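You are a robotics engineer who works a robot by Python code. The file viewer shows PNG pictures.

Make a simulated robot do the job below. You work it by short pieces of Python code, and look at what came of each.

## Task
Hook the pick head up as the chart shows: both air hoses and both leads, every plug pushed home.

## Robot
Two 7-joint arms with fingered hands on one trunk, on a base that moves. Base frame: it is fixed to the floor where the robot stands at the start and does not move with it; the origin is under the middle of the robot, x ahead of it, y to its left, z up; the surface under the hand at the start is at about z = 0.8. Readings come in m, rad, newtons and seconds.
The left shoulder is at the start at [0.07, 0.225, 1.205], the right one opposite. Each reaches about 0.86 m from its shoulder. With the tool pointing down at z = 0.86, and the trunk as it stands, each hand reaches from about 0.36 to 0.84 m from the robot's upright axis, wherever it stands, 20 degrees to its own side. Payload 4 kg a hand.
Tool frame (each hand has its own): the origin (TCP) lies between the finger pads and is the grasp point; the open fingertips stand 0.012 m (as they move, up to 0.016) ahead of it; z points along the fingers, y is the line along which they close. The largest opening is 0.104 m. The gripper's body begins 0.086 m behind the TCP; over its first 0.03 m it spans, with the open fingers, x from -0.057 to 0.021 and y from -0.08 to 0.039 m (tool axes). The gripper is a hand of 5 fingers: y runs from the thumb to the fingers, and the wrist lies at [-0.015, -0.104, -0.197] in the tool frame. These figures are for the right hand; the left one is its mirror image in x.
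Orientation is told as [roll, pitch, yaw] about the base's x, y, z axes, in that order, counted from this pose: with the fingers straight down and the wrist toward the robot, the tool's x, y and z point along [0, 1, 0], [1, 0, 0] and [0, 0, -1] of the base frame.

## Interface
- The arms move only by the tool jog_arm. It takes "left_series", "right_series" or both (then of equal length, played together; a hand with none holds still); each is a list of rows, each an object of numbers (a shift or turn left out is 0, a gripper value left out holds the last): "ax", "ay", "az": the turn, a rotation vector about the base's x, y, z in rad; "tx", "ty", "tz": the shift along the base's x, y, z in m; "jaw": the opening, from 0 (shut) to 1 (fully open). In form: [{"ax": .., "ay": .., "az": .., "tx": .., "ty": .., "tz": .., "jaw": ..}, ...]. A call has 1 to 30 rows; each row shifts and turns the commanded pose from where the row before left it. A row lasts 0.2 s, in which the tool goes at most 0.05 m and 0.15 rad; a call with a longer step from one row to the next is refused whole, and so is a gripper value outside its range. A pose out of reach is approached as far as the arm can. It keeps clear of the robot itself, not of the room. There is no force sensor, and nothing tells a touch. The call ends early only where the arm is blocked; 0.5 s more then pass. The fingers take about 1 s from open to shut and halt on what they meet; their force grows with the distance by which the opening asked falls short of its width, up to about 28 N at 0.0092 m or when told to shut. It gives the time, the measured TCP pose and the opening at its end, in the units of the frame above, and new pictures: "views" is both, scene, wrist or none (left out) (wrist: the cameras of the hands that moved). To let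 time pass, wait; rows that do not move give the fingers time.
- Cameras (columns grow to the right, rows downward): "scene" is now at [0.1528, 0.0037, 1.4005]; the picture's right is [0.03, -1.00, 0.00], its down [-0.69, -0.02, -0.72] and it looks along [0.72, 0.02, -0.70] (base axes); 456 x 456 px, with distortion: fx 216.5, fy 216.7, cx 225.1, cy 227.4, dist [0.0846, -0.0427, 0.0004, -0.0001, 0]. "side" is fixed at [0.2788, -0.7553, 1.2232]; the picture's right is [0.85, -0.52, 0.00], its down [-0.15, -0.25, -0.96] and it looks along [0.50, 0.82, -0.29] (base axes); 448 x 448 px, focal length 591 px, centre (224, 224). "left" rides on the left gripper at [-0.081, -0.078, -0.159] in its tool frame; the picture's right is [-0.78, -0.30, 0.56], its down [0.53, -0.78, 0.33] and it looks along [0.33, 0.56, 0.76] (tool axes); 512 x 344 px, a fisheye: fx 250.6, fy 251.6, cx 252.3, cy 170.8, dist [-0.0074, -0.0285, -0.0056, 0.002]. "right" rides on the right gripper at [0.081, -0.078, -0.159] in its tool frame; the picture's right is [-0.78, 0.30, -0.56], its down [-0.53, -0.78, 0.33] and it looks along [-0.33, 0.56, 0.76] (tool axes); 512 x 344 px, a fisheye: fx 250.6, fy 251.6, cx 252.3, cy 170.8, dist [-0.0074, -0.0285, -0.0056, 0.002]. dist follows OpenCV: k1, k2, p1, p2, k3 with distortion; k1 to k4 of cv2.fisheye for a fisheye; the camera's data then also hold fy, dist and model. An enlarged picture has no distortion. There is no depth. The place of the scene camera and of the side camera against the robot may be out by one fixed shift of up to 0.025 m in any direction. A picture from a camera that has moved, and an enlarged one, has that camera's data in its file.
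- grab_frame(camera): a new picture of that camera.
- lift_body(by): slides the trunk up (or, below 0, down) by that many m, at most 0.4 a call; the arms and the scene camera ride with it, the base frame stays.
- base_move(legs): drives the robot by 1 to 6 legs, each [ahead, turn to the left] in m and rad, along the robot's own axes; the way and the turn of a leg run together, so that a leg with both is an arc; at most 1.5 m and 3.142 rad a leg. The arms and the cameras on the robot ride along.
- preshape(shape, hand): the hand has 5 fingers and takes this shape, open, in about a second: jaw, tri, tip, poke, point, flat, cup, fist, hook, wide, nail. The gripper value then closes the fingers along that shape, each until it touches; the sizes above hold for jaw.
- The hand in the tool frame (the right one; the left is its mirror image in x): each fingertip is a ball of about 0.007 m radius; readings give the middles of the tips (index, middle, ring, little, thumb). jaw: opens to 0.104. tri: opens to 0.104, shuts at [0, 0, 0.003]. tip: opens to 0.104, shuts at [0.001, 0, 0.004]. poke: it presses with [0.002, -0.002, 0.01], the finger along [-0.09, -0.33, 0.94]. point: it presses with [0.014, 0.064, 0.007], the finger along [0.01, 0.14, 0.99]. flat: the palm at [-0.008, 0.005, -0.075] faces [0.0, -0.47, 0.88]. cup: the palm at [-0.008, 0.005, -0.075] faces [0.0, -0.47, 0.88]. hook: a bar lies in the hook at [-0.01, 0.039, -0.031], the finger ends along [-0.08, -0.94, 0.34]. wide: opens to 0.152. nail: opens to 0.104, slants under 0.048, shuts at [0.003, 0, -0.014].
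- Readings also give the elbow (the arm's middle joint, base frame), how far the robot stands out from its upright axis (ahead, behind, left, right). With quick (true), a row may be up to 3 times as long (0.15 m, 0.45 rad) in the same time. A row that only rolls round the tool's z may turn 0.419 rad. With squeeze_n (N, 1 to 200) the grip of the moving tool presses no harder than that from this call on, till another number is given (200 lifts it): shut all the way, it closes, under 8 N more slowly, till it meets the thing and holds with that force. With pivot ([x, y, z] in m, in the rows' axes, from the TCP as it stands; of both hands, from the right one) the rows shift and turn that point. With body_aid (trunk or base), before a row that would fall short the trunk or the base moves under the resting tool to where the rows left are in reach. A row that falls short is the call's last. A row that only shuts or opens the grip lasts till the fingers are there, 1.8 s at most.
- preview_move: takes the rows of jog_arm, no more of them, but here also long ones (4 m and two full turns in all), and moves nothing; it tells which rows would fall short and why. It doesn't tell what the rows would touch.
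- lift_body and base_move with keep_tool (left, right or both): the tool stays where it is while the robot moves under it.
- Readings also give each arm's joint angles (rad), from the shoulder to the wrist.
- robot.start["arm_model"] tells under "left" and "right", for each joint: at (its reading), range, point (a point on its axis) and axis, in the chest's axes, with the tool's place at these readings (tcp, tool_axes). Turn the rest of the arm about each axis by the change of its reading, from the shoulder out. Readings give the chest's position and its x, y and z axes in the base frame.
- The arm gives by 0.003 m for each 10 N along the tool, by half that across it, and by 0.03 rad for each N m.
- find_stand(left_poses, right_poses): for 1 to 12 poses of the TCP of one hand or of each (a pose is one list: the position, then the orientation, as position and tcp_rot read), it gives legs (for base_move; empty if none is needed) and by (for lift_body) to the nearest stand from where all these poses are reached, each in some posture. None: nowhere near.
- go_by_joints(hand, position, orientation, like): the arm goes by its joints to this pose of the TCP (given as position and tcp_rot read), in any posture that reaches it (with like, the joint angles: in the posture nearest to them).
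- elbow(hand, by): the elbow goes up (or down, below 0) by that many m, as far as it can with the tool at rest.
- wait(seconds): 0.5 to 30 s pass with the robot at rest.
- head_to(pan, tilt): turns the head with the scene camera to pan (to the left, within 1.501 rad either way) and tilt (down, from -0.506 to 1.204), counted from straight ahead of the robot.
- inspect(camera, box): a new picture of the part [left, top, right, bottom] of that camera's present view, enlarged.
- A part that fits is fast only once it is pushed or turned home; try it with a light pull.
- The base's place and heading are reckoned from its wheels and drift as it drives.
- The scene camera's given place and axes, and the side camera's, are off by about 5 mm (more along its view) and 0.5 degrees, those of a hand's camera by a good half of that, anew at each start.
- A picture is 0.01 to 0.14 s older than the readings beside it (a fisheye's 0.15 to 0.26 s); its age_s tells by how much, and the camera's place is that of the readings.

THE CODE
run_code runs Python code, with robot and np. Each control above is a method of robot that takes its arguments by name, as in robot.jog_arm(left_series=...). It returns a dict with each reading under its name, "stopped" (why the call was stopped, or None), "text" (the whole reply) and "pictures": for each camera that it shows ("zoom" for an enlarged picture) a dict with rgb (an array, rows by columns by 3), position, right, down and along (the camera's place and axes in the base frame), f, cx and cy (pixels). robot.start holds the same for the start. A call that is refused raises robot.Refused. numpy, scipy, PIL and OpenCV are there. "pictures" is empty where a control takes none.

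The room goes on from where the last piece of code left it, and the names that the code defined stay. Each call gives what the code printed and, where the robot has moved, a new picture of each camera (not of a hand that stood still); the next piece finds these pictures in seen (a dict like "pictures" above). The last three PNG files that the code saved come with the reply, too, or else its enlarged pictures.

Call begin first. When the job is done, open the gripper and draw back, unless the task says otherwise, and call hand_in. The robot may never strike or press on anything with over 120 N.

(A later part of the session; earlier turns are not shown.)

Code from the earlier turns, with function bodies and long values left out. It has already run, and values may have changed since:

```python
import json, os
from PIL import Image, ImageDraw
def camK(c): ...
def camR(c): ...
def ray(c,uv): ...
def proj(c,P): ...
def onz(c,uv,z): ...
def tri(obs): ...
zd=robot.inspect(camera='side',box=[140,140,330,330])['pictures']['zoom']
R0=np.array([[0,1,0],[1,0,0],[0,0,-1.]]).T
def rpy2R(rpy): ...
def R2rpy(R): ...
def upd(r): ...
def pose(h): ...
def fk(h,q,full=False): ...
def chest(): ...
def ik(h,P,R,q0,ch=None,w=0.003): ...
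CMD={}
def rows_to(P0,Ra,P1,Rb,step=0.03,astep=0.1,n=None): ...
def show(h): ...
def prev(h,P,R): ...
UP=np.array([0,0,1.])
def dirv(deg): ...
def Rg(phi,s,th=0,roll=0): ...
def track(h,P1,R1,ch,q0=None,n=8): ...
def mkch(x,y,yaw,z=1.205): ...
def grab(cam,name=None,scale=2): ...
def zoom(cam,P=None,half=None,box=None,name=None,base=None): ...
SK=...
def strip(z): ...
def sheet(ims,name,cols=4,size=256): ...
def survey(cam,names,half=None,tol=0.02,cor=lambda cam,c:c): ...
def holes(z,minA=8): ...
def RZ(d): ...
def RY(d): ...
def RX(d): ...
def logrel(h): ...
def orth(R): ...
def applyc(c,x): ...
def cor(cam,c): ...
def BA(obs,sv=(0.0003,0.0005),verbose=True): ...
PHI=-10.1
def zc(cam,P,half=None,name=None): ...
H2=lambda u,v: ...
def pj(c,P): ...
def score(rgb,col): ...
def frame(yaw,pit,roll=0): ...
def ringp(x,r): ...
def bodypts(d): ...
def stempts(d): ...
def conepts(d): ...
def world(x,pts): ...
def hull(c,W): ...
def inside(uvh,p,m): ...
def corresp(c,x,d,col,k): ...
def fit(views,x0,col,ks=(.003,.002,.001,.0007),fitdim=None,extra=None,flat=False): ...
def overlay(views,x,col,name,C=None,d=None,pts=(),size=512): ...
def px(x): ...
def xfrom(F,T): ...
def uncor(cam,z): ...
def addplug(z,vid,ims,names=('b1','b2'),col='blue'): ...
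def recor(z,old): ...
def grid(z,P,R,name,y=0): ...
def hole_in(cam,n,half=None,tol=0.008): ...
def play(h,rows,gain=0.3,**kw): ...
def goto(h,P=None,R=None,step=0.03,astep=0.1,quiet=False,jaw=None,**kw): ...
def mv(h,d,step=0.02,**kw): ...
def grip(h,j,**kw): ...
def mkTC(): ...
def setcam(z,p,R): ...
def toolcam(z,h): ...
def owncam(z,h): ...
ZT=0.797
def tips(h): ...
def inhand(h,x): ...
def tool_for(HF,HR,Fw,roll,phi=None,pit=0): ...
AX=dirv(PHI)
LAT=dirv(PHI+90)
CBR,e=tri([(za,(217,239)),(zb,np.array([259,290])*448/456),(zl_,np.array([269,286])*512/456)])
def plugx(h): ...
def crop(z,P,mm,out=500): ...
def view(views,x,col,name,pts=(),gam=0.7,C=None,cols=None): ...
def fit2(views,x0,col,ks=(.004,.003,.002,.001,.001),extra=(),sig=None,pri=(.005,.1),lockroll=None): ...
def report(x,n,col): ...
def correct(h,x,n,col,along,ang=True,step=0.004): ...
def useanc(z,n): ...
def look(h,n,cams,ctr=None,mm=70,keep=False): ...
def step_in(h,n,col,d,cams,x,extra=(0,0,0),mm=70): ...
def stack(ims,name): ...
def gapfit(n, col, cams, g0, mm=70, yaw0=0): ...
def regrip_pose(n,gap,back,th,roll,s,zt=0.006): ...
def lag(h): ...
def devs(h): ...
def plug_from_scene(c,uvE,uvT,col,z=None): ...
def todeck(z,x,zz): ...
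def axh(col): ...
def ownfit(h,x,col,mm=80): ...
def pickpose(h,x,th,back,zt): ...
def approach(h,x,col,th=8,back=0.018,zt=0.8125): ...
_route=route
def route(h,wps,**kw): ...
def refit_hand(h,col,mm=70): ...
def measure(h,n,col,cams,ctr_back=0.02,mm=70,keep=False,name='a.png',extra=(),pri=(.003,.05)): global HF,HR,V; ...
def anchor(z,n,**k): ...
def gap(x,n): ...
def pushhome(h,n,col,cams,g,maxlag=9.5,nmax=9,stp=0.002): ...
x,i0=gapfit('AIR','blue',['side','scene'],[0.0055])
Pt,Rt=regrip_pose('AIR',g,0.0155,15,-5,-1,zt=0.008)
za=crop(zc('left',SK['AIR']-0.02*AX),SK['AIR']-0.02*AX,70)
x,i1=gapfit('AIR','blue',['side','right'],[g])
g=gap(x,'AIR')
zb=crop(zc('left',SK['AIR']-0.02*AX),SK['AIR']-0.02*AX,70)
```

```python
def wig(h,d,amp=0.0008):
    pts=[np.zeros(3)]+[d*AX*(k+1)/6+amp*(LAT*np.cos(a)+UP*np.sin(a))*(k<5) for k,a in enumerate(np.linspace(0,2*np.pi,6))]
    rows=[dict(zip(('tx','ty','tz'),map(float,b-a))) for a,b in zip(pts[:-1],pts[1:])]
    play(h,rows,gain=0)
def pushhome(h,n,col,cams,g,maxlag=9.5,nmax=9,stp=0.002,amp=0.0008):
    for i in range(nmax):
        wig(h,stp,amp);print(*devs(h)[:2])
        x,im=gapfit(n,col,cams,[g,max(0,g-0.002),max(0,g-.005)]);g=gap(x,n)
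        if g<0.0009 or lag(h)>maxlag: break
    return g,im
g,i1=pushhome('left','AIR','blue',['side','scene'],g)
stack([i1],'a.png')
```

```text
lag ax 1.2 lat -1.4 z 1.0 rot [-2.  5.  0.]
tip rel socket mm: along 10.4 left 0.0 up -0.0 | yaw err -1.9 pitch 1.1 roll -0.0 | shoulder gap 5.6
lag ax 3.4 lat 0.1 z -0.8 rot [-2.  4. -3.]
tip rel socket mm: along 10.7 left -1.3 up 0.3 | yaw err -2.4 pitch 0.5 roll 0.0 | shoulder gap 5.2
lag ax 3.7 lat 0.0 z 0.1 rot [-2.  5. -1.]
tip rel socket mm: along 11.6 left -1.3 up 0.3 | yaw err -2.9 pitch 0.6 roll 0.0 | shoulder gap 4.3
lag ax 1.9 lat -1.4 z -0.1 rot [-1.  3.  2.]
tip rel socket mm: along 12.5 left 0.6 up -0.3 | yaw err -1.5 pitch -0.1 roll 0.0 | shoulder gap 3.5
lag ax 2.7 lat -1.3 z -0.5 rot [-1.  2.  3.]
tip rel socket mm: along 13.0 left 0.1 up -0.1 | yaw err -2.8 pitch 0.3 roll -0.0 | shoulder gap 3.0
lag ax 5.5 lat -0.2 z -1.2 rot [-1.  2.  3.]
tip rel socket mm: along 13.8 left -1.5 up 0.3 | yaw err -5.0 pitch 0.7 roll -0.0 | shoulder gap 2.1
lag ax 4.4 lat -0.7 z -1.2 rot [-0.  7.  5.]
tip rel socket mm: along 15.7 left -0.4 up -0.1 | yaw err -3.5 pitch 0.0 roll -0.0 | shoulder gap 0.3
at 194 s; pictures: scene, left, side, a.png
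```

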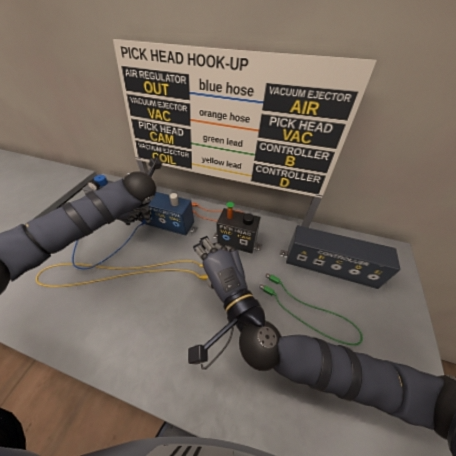

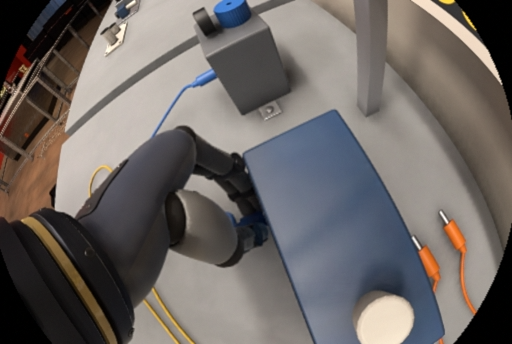

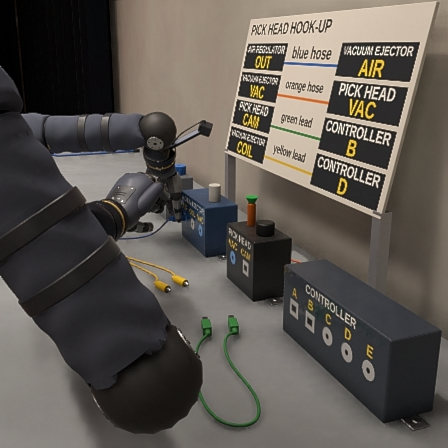

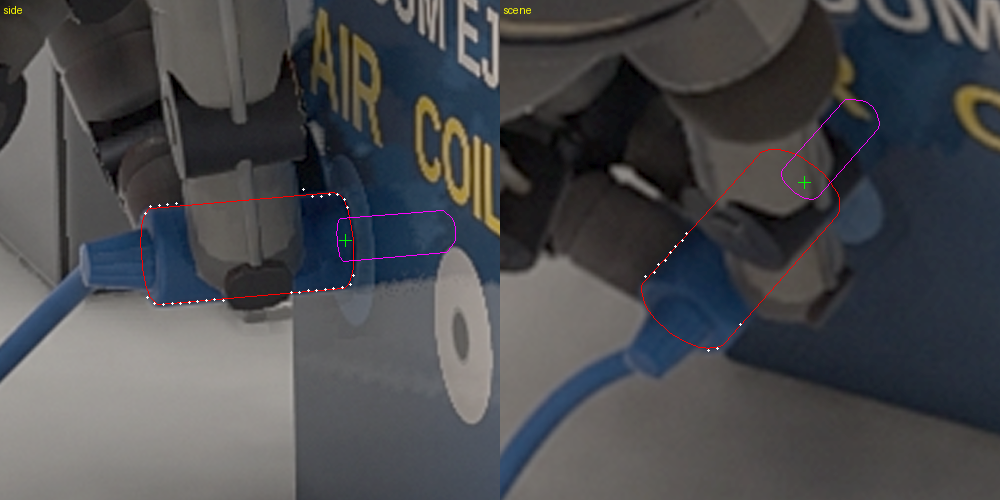

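```python
wig('left',0.0015,0.0005);print(*devs('left')[:2]);x,i0=gapfit('AIR','blue',['side','scene'],0)
L=lag('left')
mv('left',-(L/1000+0.003)*AX,step=0.002,gain=0,quiet=True);print(*devs('left')[:2]);x,i0=gapfit('AIR','blue',['side','scene'],0)
mv('left',0.002*AX,step=0.002,gain=0,quiet=True)
grip('left',0.24)
mv('left',-0.008*AX+[0,0,0.03],step=0.008,quiet=True)
mv('left',-0.03*AX+[0,0,0.03],step=0.02)
x,i1=gapfit('AIR','blue',['side','scene','right'],0)
stack([i1],'a.png')
zo=zc('left',[0.99,0.23,0.803],70,name='b.png')
```

```text
lag ax 5.7 lat -0.8 z -1.3 rot [-0.  9.  5.]
tip rel socket mm: along 16.0 left -1.0 up 0.0 | yaw err -4.1 pitch 0.2 roll -0.0 | shoulder gap -0.0
lag ax -0.4 lat 0.6 z -1.5 rot [-2. -4.  0.]
tip rel socket mm: along 15.7 left -1.2 up 0.1 | yaw err -3.8 pitch 0.5 roll -0.0 | shoulder gap 0.2
width 0.0249 [[-0.009, 0.0234, 0.0049], [0.0082, 0.0206, 0.0038]] [-0.0001, -0.0205, 0.003]
left P [0.8133, 0.3445, 0.9155] rpy [-15.    5.2  79.9] w 0.0251 q [0.836, 0.881, -0.901, 1.829, 0.545, -1.826, 2.119] elb [0.4973, 0.4681, 1.0663]
tip rel socket mm: along 16.1 left 0.1 up 0.1 | yaw err 0.6 pitch 0.8 roll -0.0 | shoulder gap -0.1
at 201 s; pictures: scene, left, side, a.png, b.png
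```

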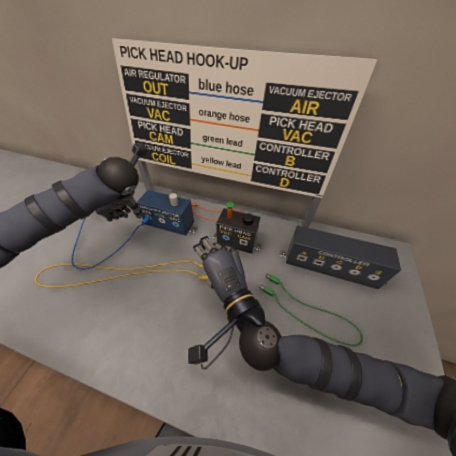

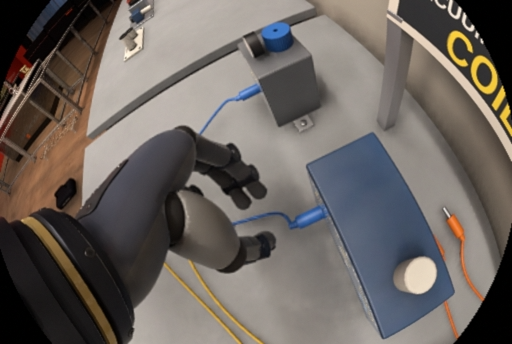

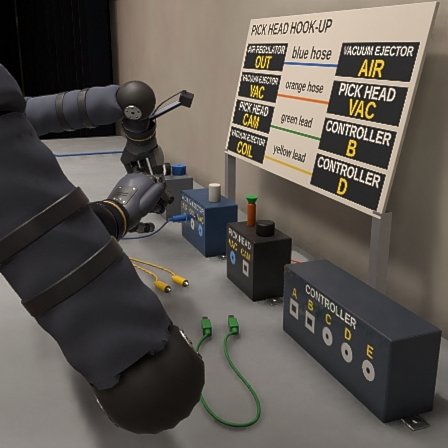

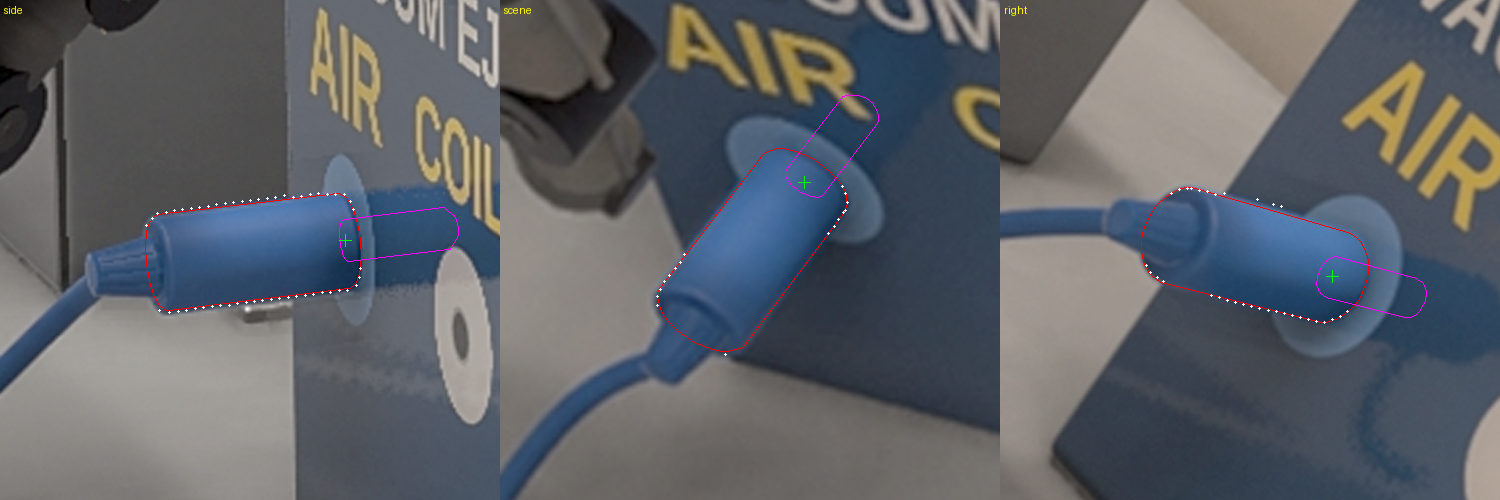

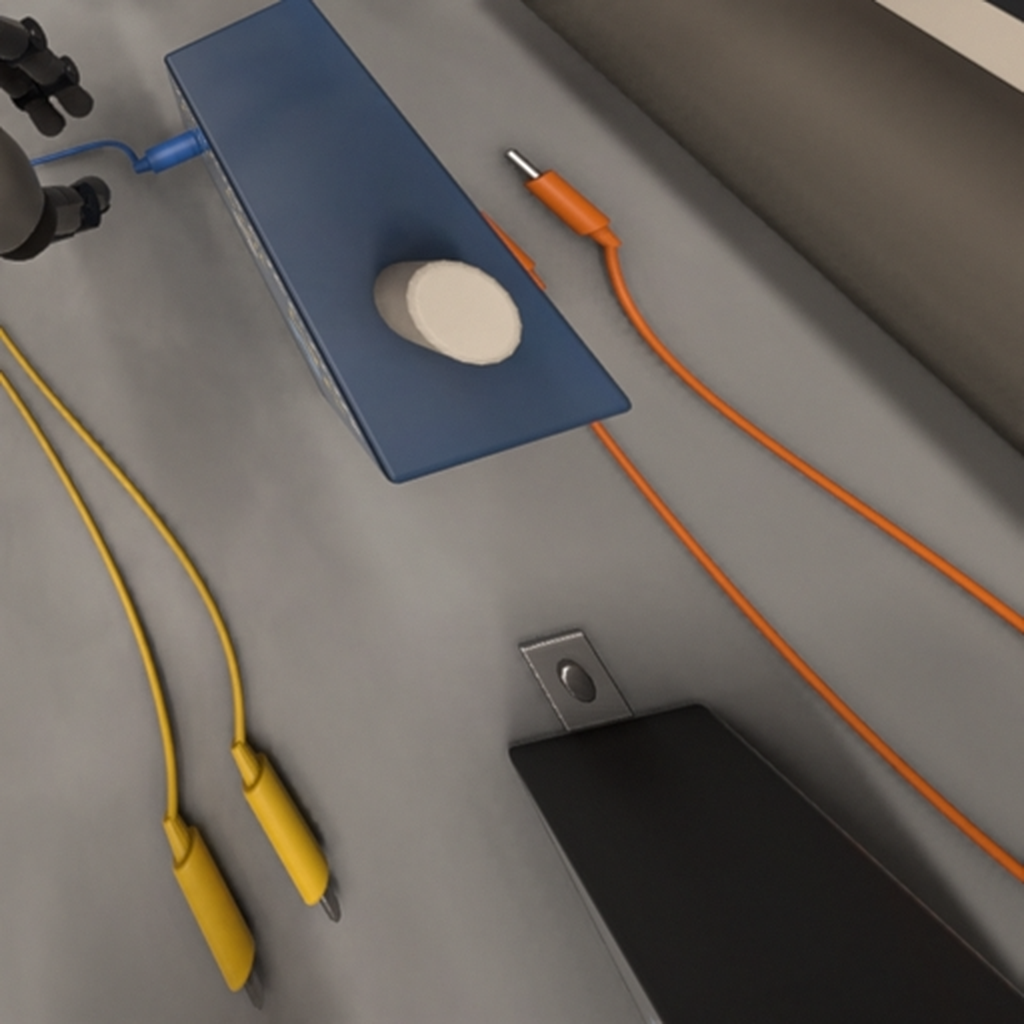

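```python
O=np.r_[SK['VAC'][:2],0]
def B(P): P=np.array(P)-O;return np.array([P@AX,P@LAT,P[2]])
def Wd(u,v,z): return O+u*AX+v*LAT+z*UP
def onu(c,uv,u=0):
    o,d=ray(c,uv);return o+d*((u-(o-O)@AX)/(d@AX))
cs=cor('side',zd)
for n,uv in [('ej FR top',(163,158)),('ej FR bot',(160,275)),('ej FL top',(99,119)),('ph FR top',(267,250)),('ph FL top',(205,197)),('ct FL top',(341,295))]: print(n,B(onu(cs,uv)))
zt=onu(cs,(163,158))[2]
for n,uv in [('ejFR',(393,483)),('ejBR',(631,406)),('ejFL',(166,56)),('phFL',(511,749)),('phBL',(703,705))]: print(n,B(onz(zo,H2(*uv),zt)))
for n,uv in [('near',(595,425)),('near',(680,527)),('near',(760,615)),('near',(1020,875)),('far',(612,250)),('far',(660,350)),('far',(830,480)),('far',(1020,625)),('ftip',(510,152)),('tab',(522,648)),('tab',(582,631)),('edge',(760,200))]: print(n,B(onz(zo,H2(*uv),ZT+0.002)))
print('chart',B(CBR),B([0.956,-0.1918,1.2836]))
for n,uv in [('cup',(264,135)),('white',(176,107)),('knob',(296,193))]: print(n,B(onu(cs,uv,0.03)))
for n in SK: print(n,B(SK[n]))
```

```text
ej FR top [ 0.     -0.0532  0.9097]
ej FR bot [ 0.     -0.0444  0.8057]
ej FL top [0.     0.1185 0.904 ]
ph FR top [ 0.     -0.2595  0.8961]
ph FL top [ 0.     -0.1452  0.9022]
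ct FL top [ 0.     -0.3696  0.9019]
ejFR [ 0.0016 -0.0284  0.9097]
ejBR [ 0.0665 -0.0283  0.9097]
ejFL [0.0026 0.1238 0.9097]
phFL [-0.0035 -0.0767  0.9097]
phBL [ 0.0385 -0.0769  0.9097]
near [ 0.0978 -0.0692  0.799 ]
near [ 0.1004 -0.1032  0.799 ]
near [ 0.1042 -0.1285  0.799 ]
near [ 0.1181 -0.1862  0.799 ]
far [ 0.152  -0.0152  0.799 ]
far [ 0.1387 -0.0533  0.799 ]
far [ 0.1546 -0.1022  0.799 ]
far [ 0.1681 -0.1435  0.799 ]
ftip [0.147  0.0383 0.799 ]
tab [ 0.0247 -0.122   0.799 ]
tab [ 0.0476 -0.1217  0.799 ]
edge [ 0.2151 -0.0165  0.799 ]
chart [ 0.13   -0.41    0.9682] [ 0.1837 -0.4016  1.2836]
cup [ 0.03   -0.1852  0.9571]
white [ 0.03   -0.0038  0.9391]
knob [ 0.03   -0.2408  0.9284]
OUT [-0.0004  0.2903  0.8477]
AIR [-0.      0.1003  0.8472]
COIL [0.0001 0.0502 0.8472]
VAC [0.     0.     0.8471]
PVAC [ 0.0002 -0.1727  0.8471]
CAM [ 0.0003 -0.229   0.8472]
A [ 0.0007 -0.4015  0.8471]
B [ 0.0006 -0.4467  0.8471]
C [ 0.0005 -0.492   0.8471]
D [ 0.0005 -0.5371  0.8471]
E [ 0.0005 -0.5823  0.8471]
b1 [-0.2854 -0.1534  0.8037]
b2 [-0.3243 -0.1485  0.8034]
at 201 s; pictures: none, as the robot has not moved
```

```python
route('right',[([0.68,-0.02,0.98],RZ(25)@RY(-45)@R0),([0.70,-0.12,1.0],RZ(-10)@RY(-35)@R0)])
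route('left',[(Wd(-0.10,0.10,0.98),Rg(-50,-1,15)),(Wd(-0.12,0.10,1.0),RZ(-10)@RY(-10)@R0)])
ctr=Wd(0.04,-0.10,0.88)
V=[zc('scene',ctr,52),zc('left',ctr,85),zc('right',ctr,85),zc('side',ctr,60)]
V=[crop(v,ctr,300,640) for v in V]
def boxedges(u0,u1,v0,v1,z0,z1):
    c=[[u,v,z] for u in(u0,u1) for v in(v0,v1) for z in(z0,z1)]
    return [(Wd(*c[i]),Wd(*c[j])) for i in range(8) for j in range(i+1,8) if bin(i^j).count('1')==1]
def wire(views,edges,name,cols=2):
    ims=[]
    for c in views:
        im=Image.fromarray(c['rgb']).point(lambda v:255*(v/255)**0.7);D=ImageDraw.Draw(im)
        for a,b in edges: D.line([tuple(pj(c,a)),tuple(pj(c,b))],fill=(255,0,0))
        ims.append(im)
    sheet(ims,name,cols,ims[0].width)
E=boxedges(0,0.067,-0.025,0.125,ZT,0.9)+boxedges(0,0.067,-0.257,-0.145,ZT,0.9)+boxedges(0.02,0.04,-0.195,-0.175,0.9,0.957)+boxedges(0.02,0.04,-0.014,0.006,0.9,0.939)+[(Wd(0.13,0.2,0.968),Wd(0.13,-0.41,0.968))]
wire(V,E,'a.png')
```

```text
right P [0.7008, -0.1213, 1.001] rpy [ -0.1 -35.   -9.7] w 0.0273 q [0.504, 0.503, -1.079, 2.496, -0.541, -1.845, 1.065] elb [0.4749, -0.3709, 0.95]
left P [0.7435, 0.3556, 1.0] rpy [ -0.1 -10.1  -9.9] w 0.0251 q [0.737, 1.56, -0.84, 2.166, 1.054, -0.768, 0.642] elb [0.3465, 0.5535, 1.2058]
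at 208 s; pictures: scene, right, left, side, a.png
```

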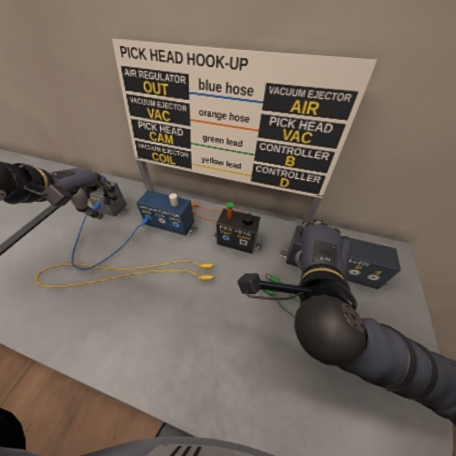

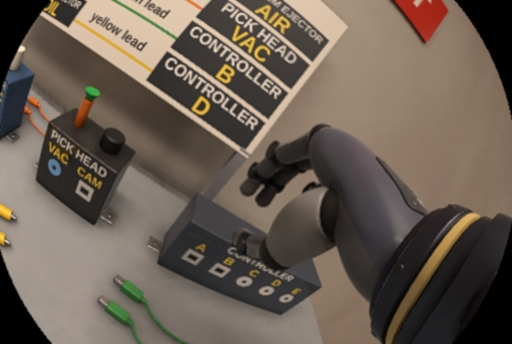

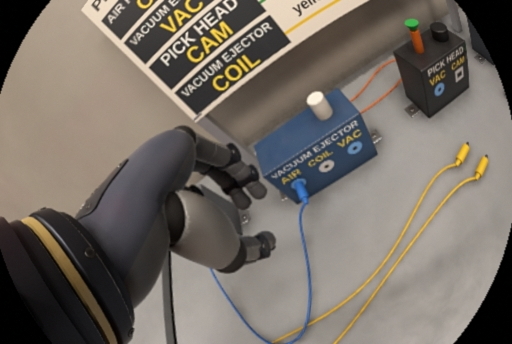

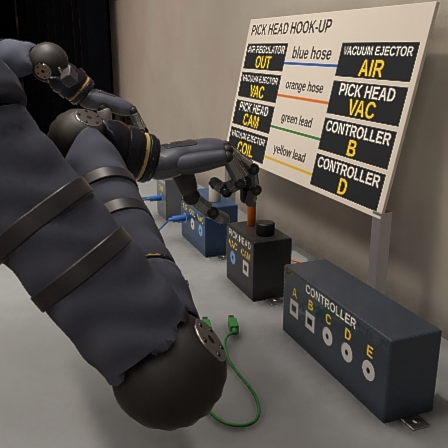

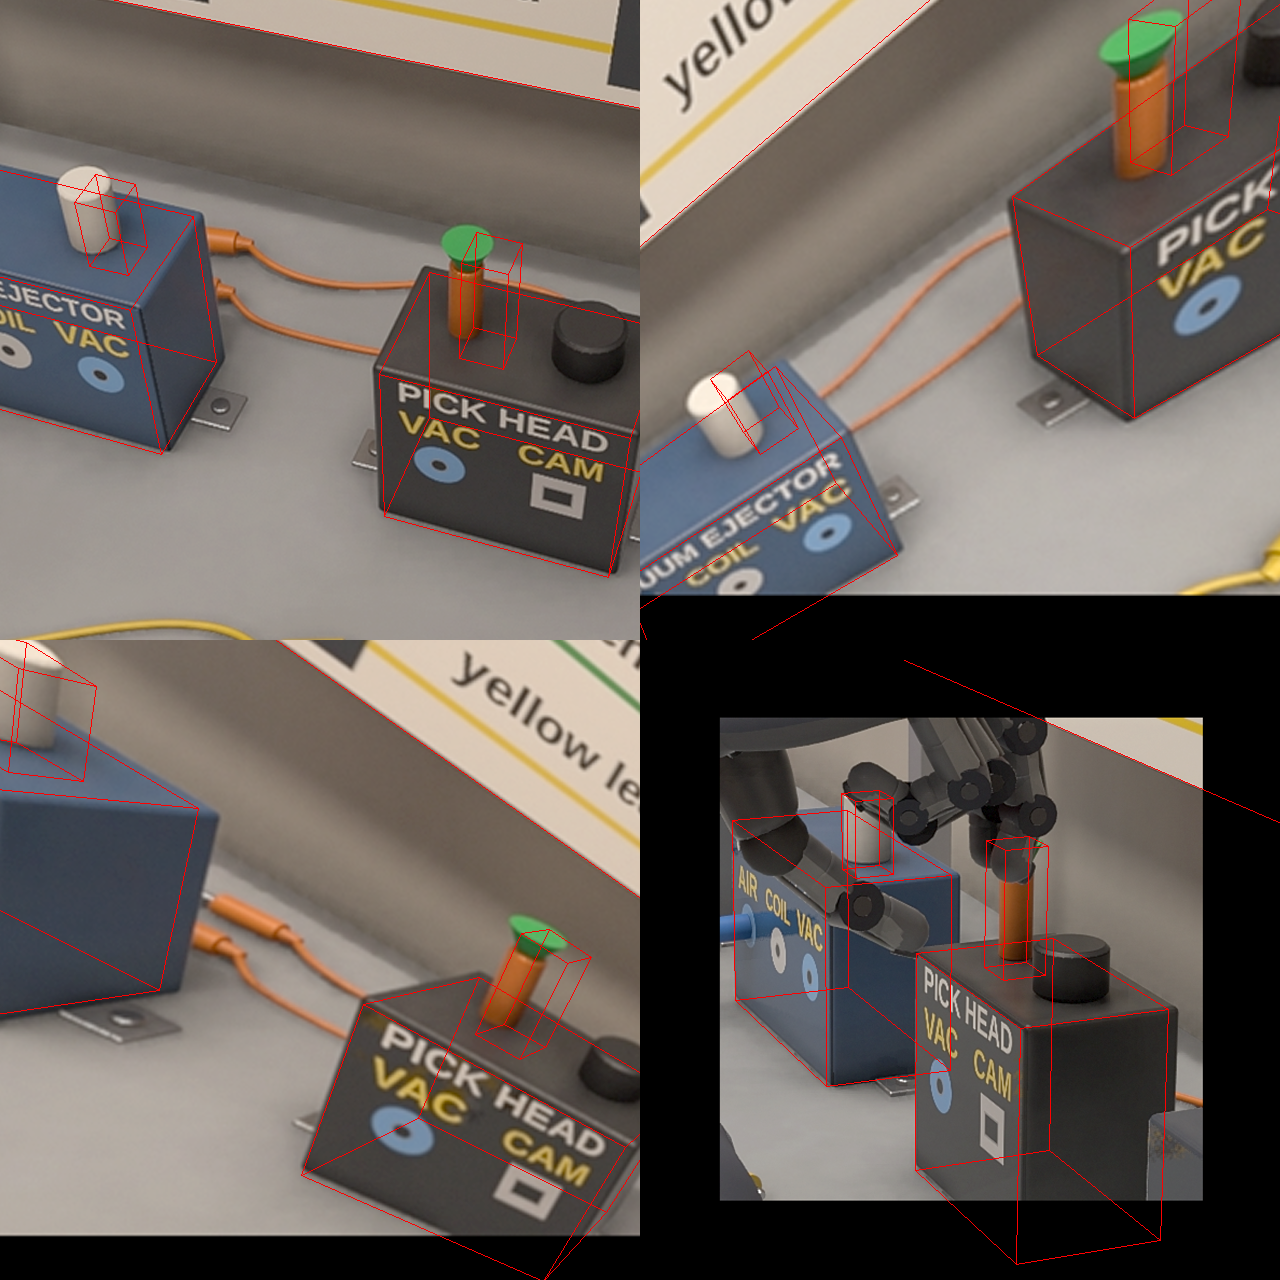

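```python
cup,e=tri([(V[0],(467,243)),(V[1],(1141-640,37)),(V[2],(538,934-640))]);print('cup',B(cup),e)
wh,e=tri([(V[0],(85,183)),(V[1],(712-640,392)),(V[3],(868-640,800-640))]);print('white',B(wh),e)
kn,e=tri([(V[0],(591,324)),(V[3],(1071-640,948-640))]);print('knob',B(kn),e)
for uv in[(232,293),(250,320),(290,338),(335,347),(375,352)]: print('near',B(onz(V[0],uv,ZT+.002)))
for uv in[(252,247),(290,273),(350,287),(412,285),(530,286),(570,294)]: print('far',B(onz(V[0],uv,ZT+.002)))
cupB,whB,knB=B(cup),B(wh),B(kn)
def sdbox(p,lo,hi):
    q=np.maximum(np.array(lo)-p,p-np.array(hi));return np.linalg.norm(np.maximum(q,0),axis=-1)+np.minimum(q.max(-1),0)
def sdcyl(p,c,r,z0):
    q=np.stack([np.linalg.norm(p[:,:2]-c[:2],axis=1)-r,np.maximum(z0-p[:,2],p[:,2]-c[2])],1);return np.linalg.norm(np.maximum(q,0),axis=1)+np.minimum(q.max(1),0)
def obst(pW):
    p=np.c_[(pW-O)@AX,(pW-O)@LAT,pW[:,2]];t=np.radians(11)
    pc=np.c_[(p[:,0]-.13)*np.cos(t)-(p[:,2]-.968)*np.sin(t),p[:,1],(p[:,0]-.13)*np.sin(t)+(p[:,2]-.968)*np.cos(t)]
    return {'ej':sdbox(p,[0,-.028,0],[.07,.128,.903]),'ph':sdbox(p,[0,-.26,0],[.07,-.143,.903]),'ct':sdbox(p,[0,-.61,0],[.07,-.375,.903]),'reg':sdbox(p,[0,.255,0],[.07,.325,.935]),
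      'cup':sdcyl(p,cupB,.012,.9),'white':sdcyl(p,whB,.012,.9),'knob':sdcyl(p,knB,.017,.9),'chart':sdbox(pc,[-.003,-.41,0],[.02,.19,.33])}
def line(a,b,n,r0,r1=None): return [list(np.array(a)+(np.array(b)-a)*t)+[r0+((r1 or r0)-r0)*t] for t in np.linspace(0,1,n)]
HS=np.array([[-.015,-.104,-.197,.046]]+line([-.015,-.085,-.17],[-.014,-.035,-.108],4,.04,.038)+line([.004,-.01,-.095],[.004,.03,-.075],3,.021)+line([-.038,-.01,-.095],[-.04,.02,-.07],3,.021)
 +line([.008,-.045,-.085],[.004,-.04,-.05],3,.018)+line([0,-.038,-.04],[0,-.02,.003],4,.011)+line([.01,.04,-.055],[.008,.02,.003],5,.011)+line([-.01,.04,-.055],[-.009,.02,.003],5,.011)
 +[[-.03,.015,-.036,.016],[-.045,.01,-.042,.015]]+[[.085,-.085,-.168,.026]]+line([.02,-.09,-.17],[.075,-.088,-.175],4,.014))
def clear(h,P,R,verbose=False):
    S=HS.copy()
    if h=='left': S[:,0]*=-1
    ob=obst(P+S[:,:3]@R.T);d={k:(v-S[:,3]) for k,v in ob.items()}
    if verbose: print({k:(round(float(v.min()),3),int(v.argmin())) for k,v in d.items() if v.min()<0.05})
    return min(v.min() for v in d.values())
res=[]
for h in('right','left'):
  for yaw in range(-60,61,10):
    for pit in range(-50,11,10):
      for rl in(-15,0,15):
        R=RZ(PHI+yaw)@RY(pit)@RX(rl)@R0
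        for v in np.arange(-.12,-.049,.01):
            res.append((clear(h,Wd(0.105,v,0.813),R),h,yaw,pit,rl,round(v,3)))
res.sort(reverse=True)
for r_ in res[:12]: print(r_)
print([r_ for r_ in res if r_[3]>=-10 and r_[4]==0][:8])
open('x.png','wb').close();os.remove('x.png')
```

```text
cup [ 0.0339 -0.1735  0.9542] [0.0016 0.0018 0.0009]
white [0.036  0.0093 0.935 ] [0.0013 0.0008 0.0015]
knob [ 0.0364 -0.228   0.9224] [0.0008 0.0008]
near [ 0.1159 -0.0125  0.799 ]
near [ 0.0999 -0.0304  0.799 ]
near [ 0.0944 -0.0562  0.799 ]
near [ 0.0961 -0.0816  0.799 ]
near [ 0.0996 -0.1032  0.799 ]
far [ 0.154  -0.0081  0.799 ]
far [ 0.1412 -0.0369  0.799 ]
far [ 0.1416 -0.0728  0.799 ]
far [ 0.1543 -0.1049  0.799 ]
far [ 0.175  -0.1675  0.799 ]
far [ 0.1761 -0.1903  0.799 ]
(np.float64(0.021549712915129637), 'right', 30, 10, -15, np.float64(-0.09))
(np.float64(0.021163030501726524), 'right', 40, 10, -15, np.float64(-0.09))
(np.float64(0.021087813905070585), 'left', -40, 10, 15, np.float64(-0.08))
(np.float64(0.01946199828802299), 'right', 20, 0, -15, np.float64(-0.09))
(np.float64(0.01918433906543583), 'right', 20, 0, 0, np.float64(-0.06))
(np.float64(0.018705104855801534), 'right', 50, 10, -15, np.float64(-0.09))
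(np.float64(0.018602503775354766), 'left', -30, 0, 0, np.float64(-0.11))
(np.float64(0.018179239797265906), 'right', 10, 0, 0, np.float64(-0.07))
(np.float64(0.017821227270491437), 'left', -50, 10, 15, np.float64(-0.08))
(np.float64(0.017614145332706582), 'right', -10, 10, 0, np.float64(-0.08))
(np.float64(0.017614145332706485), 'left', 10, 10, 0, np.float64(-0.09))
(np.float64(0.017105289006936527), 'right', -20, 10, 0, np.float64(-0.08))
[(np.float64(0.01918433906543583), 'right', 20, 0, 0, np.float64(-0.06)), (np.float64(0.018602503775354766), 'left', -30, 0, 0, np.float64(-0.11)), (np.float64(0.018179239797265906), 'right', 10, 0, 0, np.float64(-0.07)), (np.float64(0.017614145332706582), 'right', -10, 10, 0, np.float64(-0.08)), (np.float64(0.017614145332706485), 'left', 10, 10, 0, np.float64(-0.09)), (np.float64(0.017105289006936527), 'right', -20, 10, 0, np.float64(-0.08)), (np.float64(0.01645634166442123), 'left', 20, 10, 0, np.float64(-0.09)), (np.float64(0.016000000000000018), 'right', 0, 0, 0, np.float64(-0.07))]
at 208 s; pictures: none, as the robot has not moved
```

```python
route('right',[([0.66,-0.22,0.99],RZ(-15)@RY(-25)@R0)]) if _route('right',[([0.66,-0.22,0.99],RZ(-15)@RY(-25)@R0)],go=False) else None
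Rk=RZ(PHI-28)@R0
for u,v,z in[(-0.06,-0.10,0.9),(-0.03,-0.10,0.835),(0.03,-0.103,0.835),(0.07,-0.105,0.835),(0.10,-0.106,0.835),(0.10,-0.106,0.812),(0.06,-0.10,0.82),(0.02,-0.095,0.83)]:
    print(u,v,z,end=' ');clear('left',Wd(u,v,z),Rk,True)
route('left',[(Wd(-0.10,-0.09,0.95),Rk),(Wd(-0.05,-0.10,0.84),Rk)])
route('left',[(Wd(0.03,-0.103,0.835),Rk)],step=0.015)
V=[crop(zc('scene',ctr,52),ctr,300,600),crop(zc('side',ctr+[0,0,.05],70),ctr+[0,0,.05],260,600)]
wire(V,[],'a.png')
```

```text
NOT MOVED: right hand would fall short: row 1, 2 (row 1: joint 4 at its end (1 is at the shoulder); short by 0.046 m and 0.087 rad; the last pose is in reach with the trunk moved by 0.1 m; with body_aid the robot looks for a place from which the rows are in reach)
right fingertips at the last pose, as now bent (base frame): [[0.681, -0.216, 0.995], [0.677, -0.233, 0.995], [0.625, -0.236, 1.037], [0.617, -0.245, 1.042], [0.643, -0.215, 0.978]]
-0.06 -0.1 0.9 {'ej': (0.047, 29), 'ph': (0.038, 20)}
-0.03 -0.1 0.835 {'ej': (0.022, 29), 'ph': (0.004, 18), 'cup': (0.035, 18)}
0.03 -0.103 0.835 {'ej': (0.023, 4), 'ph': (0.001, 18), 'cup': (0.024, 7), 'white': (0.039, 4)}
0.07 -0.105 0.835 {'ej': (0.025, 4), 'ph': (0.012, 7), 'cup': (0.041, 6), 'white': (0.033, 3), 'chart': (0.041, 9)}
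0.1 -0.106 0.835 {'ej': (0.026, 4), 'ph': (0.029, 6), 'cup': (0.042, 30), 'white': (0.037, 3), 'chart': (0.019, 4)}
0.1 -0.106 0.812 {'ej': (0.014, 4), 'ph': (0.022, 5), 'cup': (0.027, 30), 'white': (0.025, 2), 'chart': (0.033, 4)}
0.06 -0.1 0.82 {'ej': (0.012, 4), 'ph': (0.008, 7), 'cup': (0.04, 6), 'white': (0.025, 3)}
0.02 -0.095 0.83 {'ej': (0.014, 4), 'ph': (0.009, 18), 'cup': (0.029, 7), 'white': (0.033, 8)}
left P [0.7771, 0.1468, 0.8413] rpy [ -0.1   0.2 -38. ] w 0.0251 q [0.773, 0.82, -1.072, 1.852, 0.878, -0.96, 0.279] elb [0.497, 0.4557, 1.0447]
left P [0.8586, 0.1294, 0.8363] rpy [ -0.1   0.2 -38. ] w 0.0251 q [0.899, 0.632, -1.096, 1.513, 0.979, -0.93, 0.11] elb [0.5487, 0.4004, 1.0423]
at 213 s; pictures: scene, left, side, a.png
```

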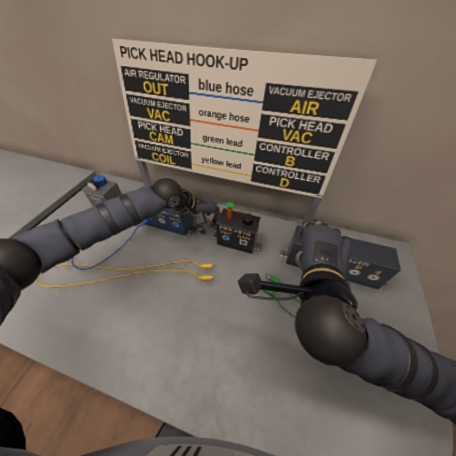

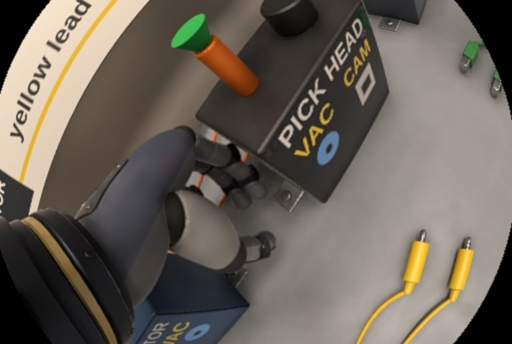

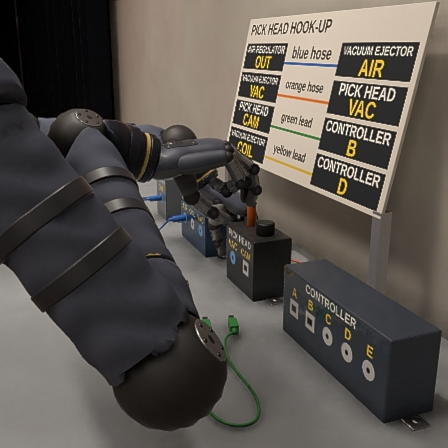

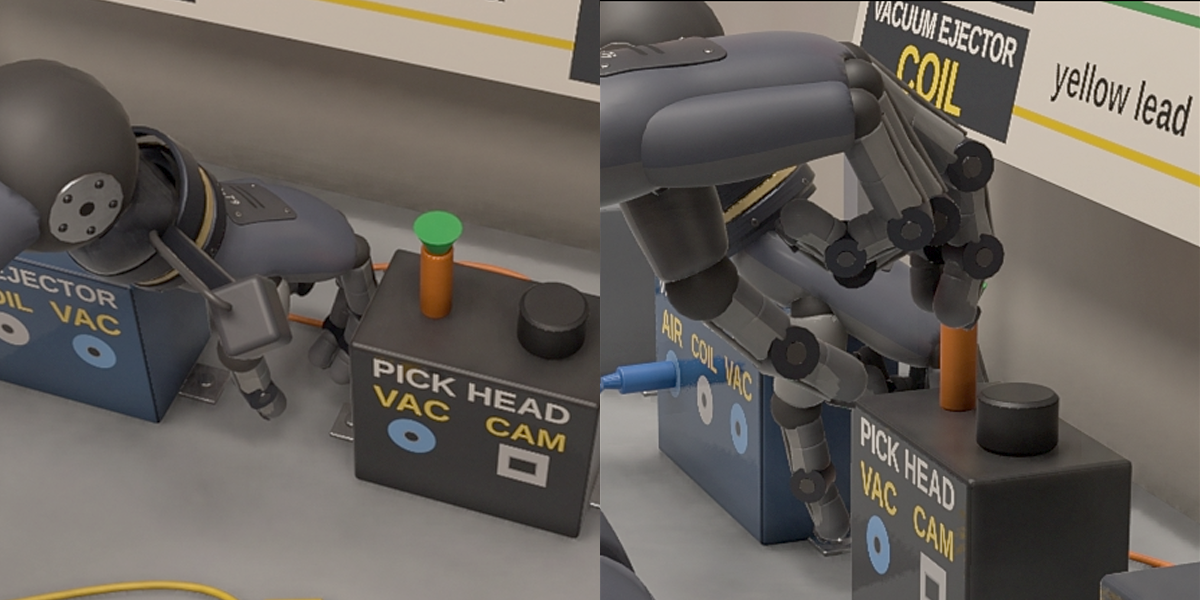

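```python
wps=[(0.03,-0.095,0.835),(0.07,-0.096,0.835),(0.10,-0.101,0.83)]
for w in wps+[(0.10,-0.101,0.811)]: clear('left',Wd(*w),Rk,True)
route('left',[(Wd(*w),Rk) for w in wps],step=0.012)
P,R=CMD['left'];pt=np.r_[P[:2],0.805]
z=owncam(zc('left',pt,55),'left');z=crop(z,pt,100,600)
S=score(z['rgb'],'orange');m=S>0.25;ys,xs=np.nonzero(m);pp=np.array([B(onz(z,(a,b),ZT+.002)) for a,b in list(zip(xs,ys))[::max(1,len(xs)//14)]]);print(pp[np.argsort(pp[:,1])])
view([z],None,'blue','a.png',pts=[np.r_[t[:2],ZT] for t in tips('left')])
```

```text
{'ej': (0.017, 9), 'ph': (0.009, 18), 'cup': (0.031, 7), 'white': (0.032, 4)}
{'ej': (0.018, 4), 'ph': (0.018, 7), 'cup': (0.049, 6), 'white': (0.025, 3), 'chart': (0.041, 9)}
{'ej': (0.019, 4), 'ph': (0.03, 6), 'cup': (0.04, 30), 'white': (0.031, 2), 'chart': (0.022, 4)}
{'ej': (0.009, 4), 'ph': (0.026, 5), 'cup': (0.029, 30), 'white': (0.02, 2), 'chart': (0.033, 3)}
left P [0.9266, 0.118, 0.8307] rpy [ -0.1   0.2 -38. ] w 0.0251 q [0.993, 0.449, -1.084, 1.148, 1.084, -0.895, -0.105] elb [0.5848, 0.3495, 1.0488]
[[ 0.107  -0.1366  0.799 ]
 [ 0.1058 -0.1317  0.799 ]
 [ 0.1672 -0.1292  0.799 ]
 [ 0.1064 -0.1258  0.799 ]
 [ 0.1035 -0.1221  0.799 ]
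 [ 0.1044 -0.1113  0.799 ]
 [ 0.1017 -0.1101  0.799 ]
 [ 0.1002 -0.1082  0.799 ]
 [ 0.1034 -0.1026  0.799 ]
 [ 0.102  -0.0984  0.799 ]
 [ 0.1    -0.0947  0.799 ]
 [ 0.1509 -0.0884  0.799 ]
 [ 0.1509 -0.0848  0.799 ]
 [ 0.0992 -0.0476  0.799 ]
 [ 0.1008 -0.0402  0.799 ]]
at 215 s; pictures: scene, left, side, a.png
```

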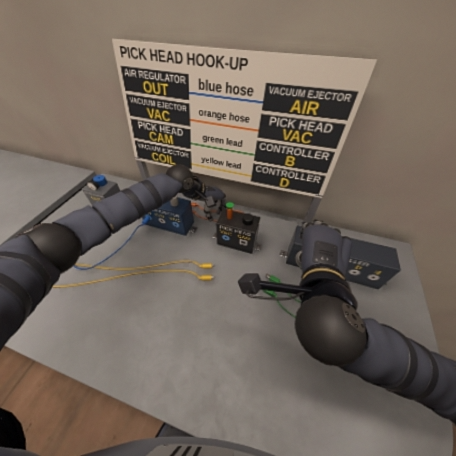

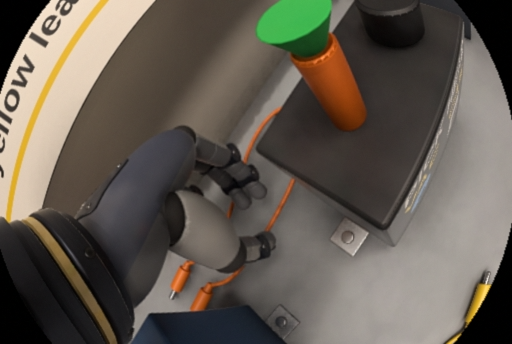

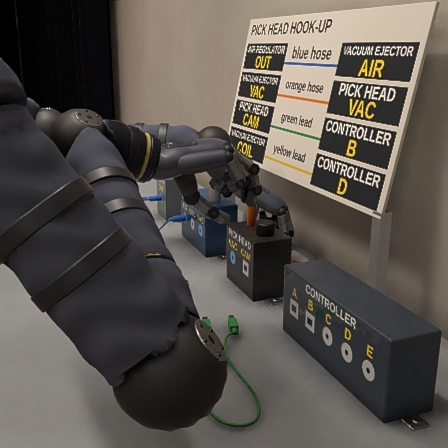

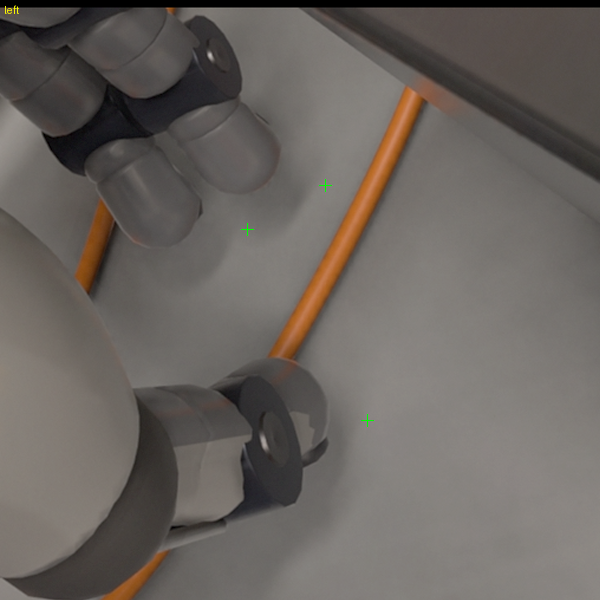

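```python
clear('left',Wd(0.103,-0.104,0.811),Rk,True)
goto('left',Wd(0.103,-0.104,0.815),Rk,step=0.006)
goto('left',Wd(0.103,-0.104,0.8105),Rk,step=0.003,gain=0);print(*devs('left'))
z0=crop(owncam(zc('left',pt,55),'left'),pt,90)
grip('left',0.0,squeeze_n=10);print(*devs('left'))
z1=crop(owncam(zc('left',pt,55),'left'),pt,90)
mv('left',[0,0,0.012],step=0.004,gain=0)
z2=crop(owncam(zc('left',pt+[0,0,.012],55),'left'),pt+[0,0,.012],90)
view([z0,z1,z2],None,'blue','a.png')
```

```text
{'ej': (0.013, 4), 'ph': (0.025, 5), 'cup': (0.026, 30), 'white': (0.024, 2), 'chart': (0.031, 3)}
left P [0.9281, 0.1152, 0.8145] rpy [ -0.1   0.2 -38. ] w 0.0251 q [0.979, 0.421, -1.086, 1.1, 1.08, -0.864, -0.129] elb [0.5866, 0.3411, 1.0429]
left P [0.9283, 0.1154, 0.8118] rpy [  0.2  -0.1 -38.4] w 0.0252 q [0.976, 0.417, -1.086, 1.089, 1.084, -0.855, -0.145] elb [0.5809, 0.3397, 1.0472]
lag ax 0.4 lat -0.0 z -1.3 rot [ 2. -4. -6.] chest [0.2532, -0.0003, 1.2074]
width 0.0002 [[-0.0072, -0.0001, 0.0029], [0.0092, 0.0007, 0.0052]] [0.0008, -0.0051, 0.0039]
lag ax -0.2 lat 0.3 z -3.3 rot [-2. -6. -3.] chest [0.2534, -0.0004, 1.2073]
left P [0.9296, 0.115, 0.822] rpy [  0.1  -0.2 -38.4] w 0.0002 q [0.986, 0.426, -1.08, 1.112, 1.08, -0.876, -0.131] elb [0.5874, 0.3446, 1.0448]
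at 220 s; pictures: scene, left, side, a.png
```

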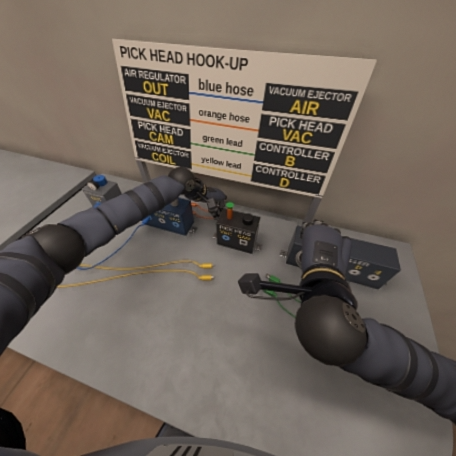

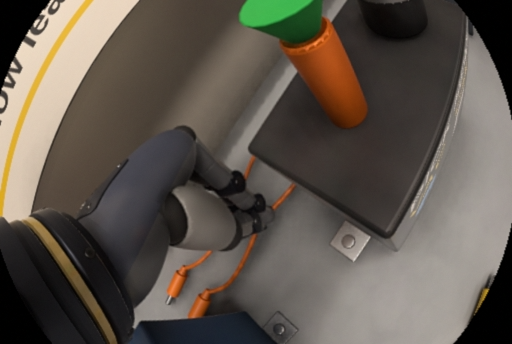

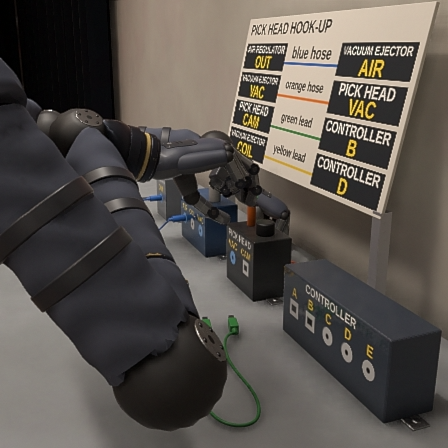

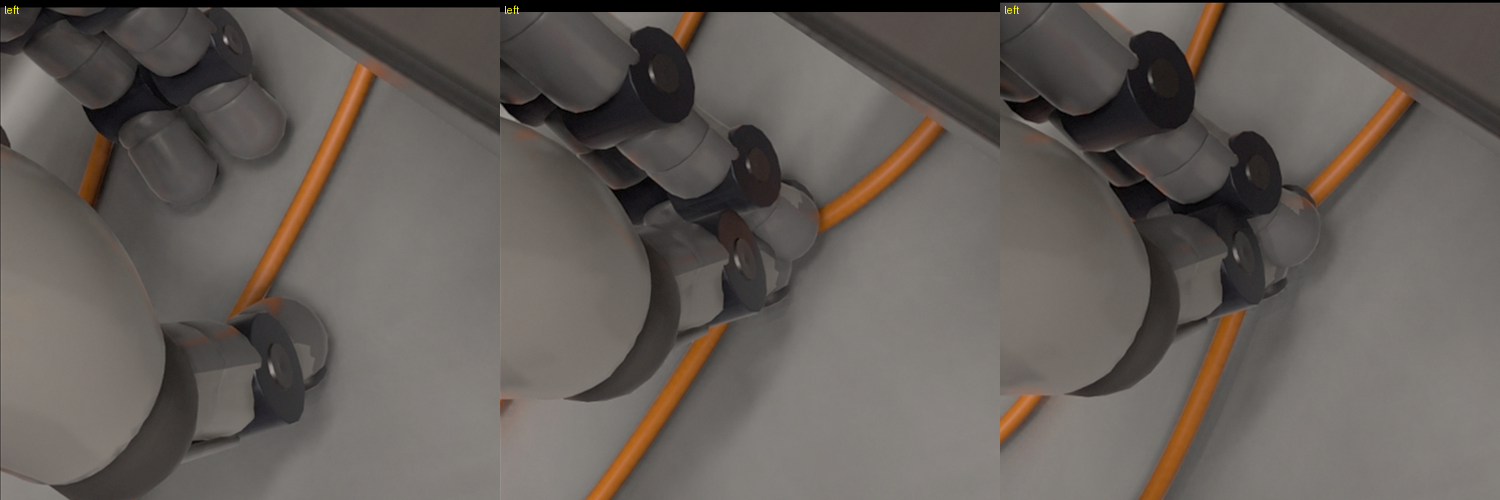

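```python
wps=[(0.07,-0.098,0.828),(0.03,-0.094,0.833),(-0.03,-0.092,0.835)]
print([round(clear('left',Wd(*w),Rk),3) for w in wps])
route('left',[(Wd(*w),Rk) for w in wps],step=0.008)
cL=grab('left','a.png')
```

```text
[np.float64(0.015), np.float64(0.01), np.float64(0.012)]
left P [0.7994, 0.1523, 0.8352] rpy [  0.2  -0.3 -38.4] w 0.0002 q [0.801, 0.792, -1.084, 1.763, 0.915, -0.927, 0.215] elb [0.5058, 0.4479, 1.0437]
at 224 s; pictures: scene, left, side, a.png
```

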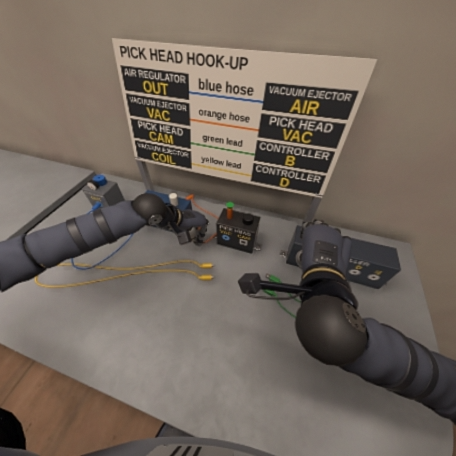

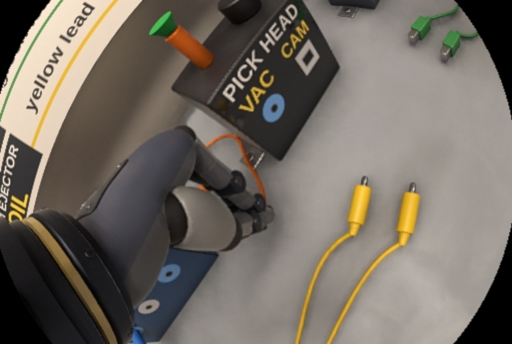

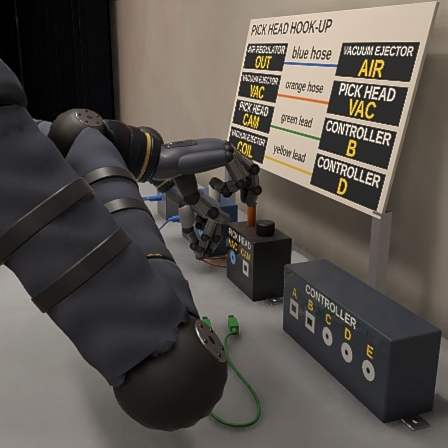

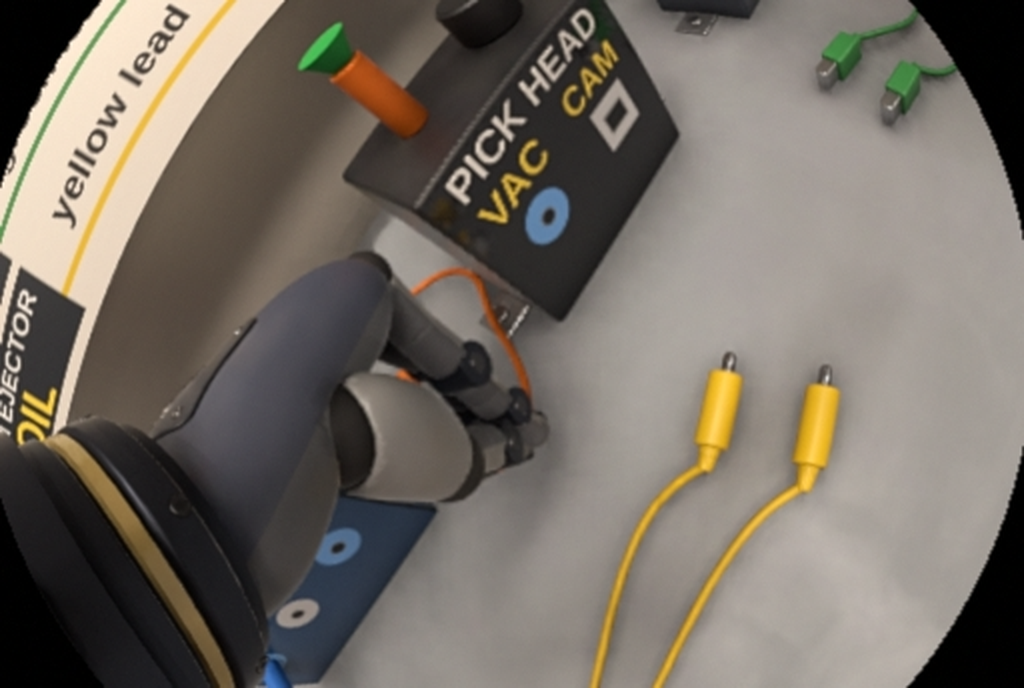

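```python
route('left',[(Wd(-0.07,-0.092,0.87),Rk),(Wd(-0.12,-0.092,0.90),RZ(PHI-10)@R0)],step=0.01)
ctr=Wd(0.0,-0.08,0.83)
V=[crop(zc('scene',ctr,70),ctr,380,600),crop(zc('left',ctr,110),ctr,380,600)]
wire(V,[],'a.png')
```

```text
left P [0.7122, 0.1669, 0.9002] rpy [  0.1  -0.1 -20.3] w 0.0002 q [0.726, 0.963, -1.005, 2.241, 0.661, -1.241, 0.801] elb [0.4676, 0.486, 1.0631]
at 228 s; pictures: scene, left, side, a.png
```

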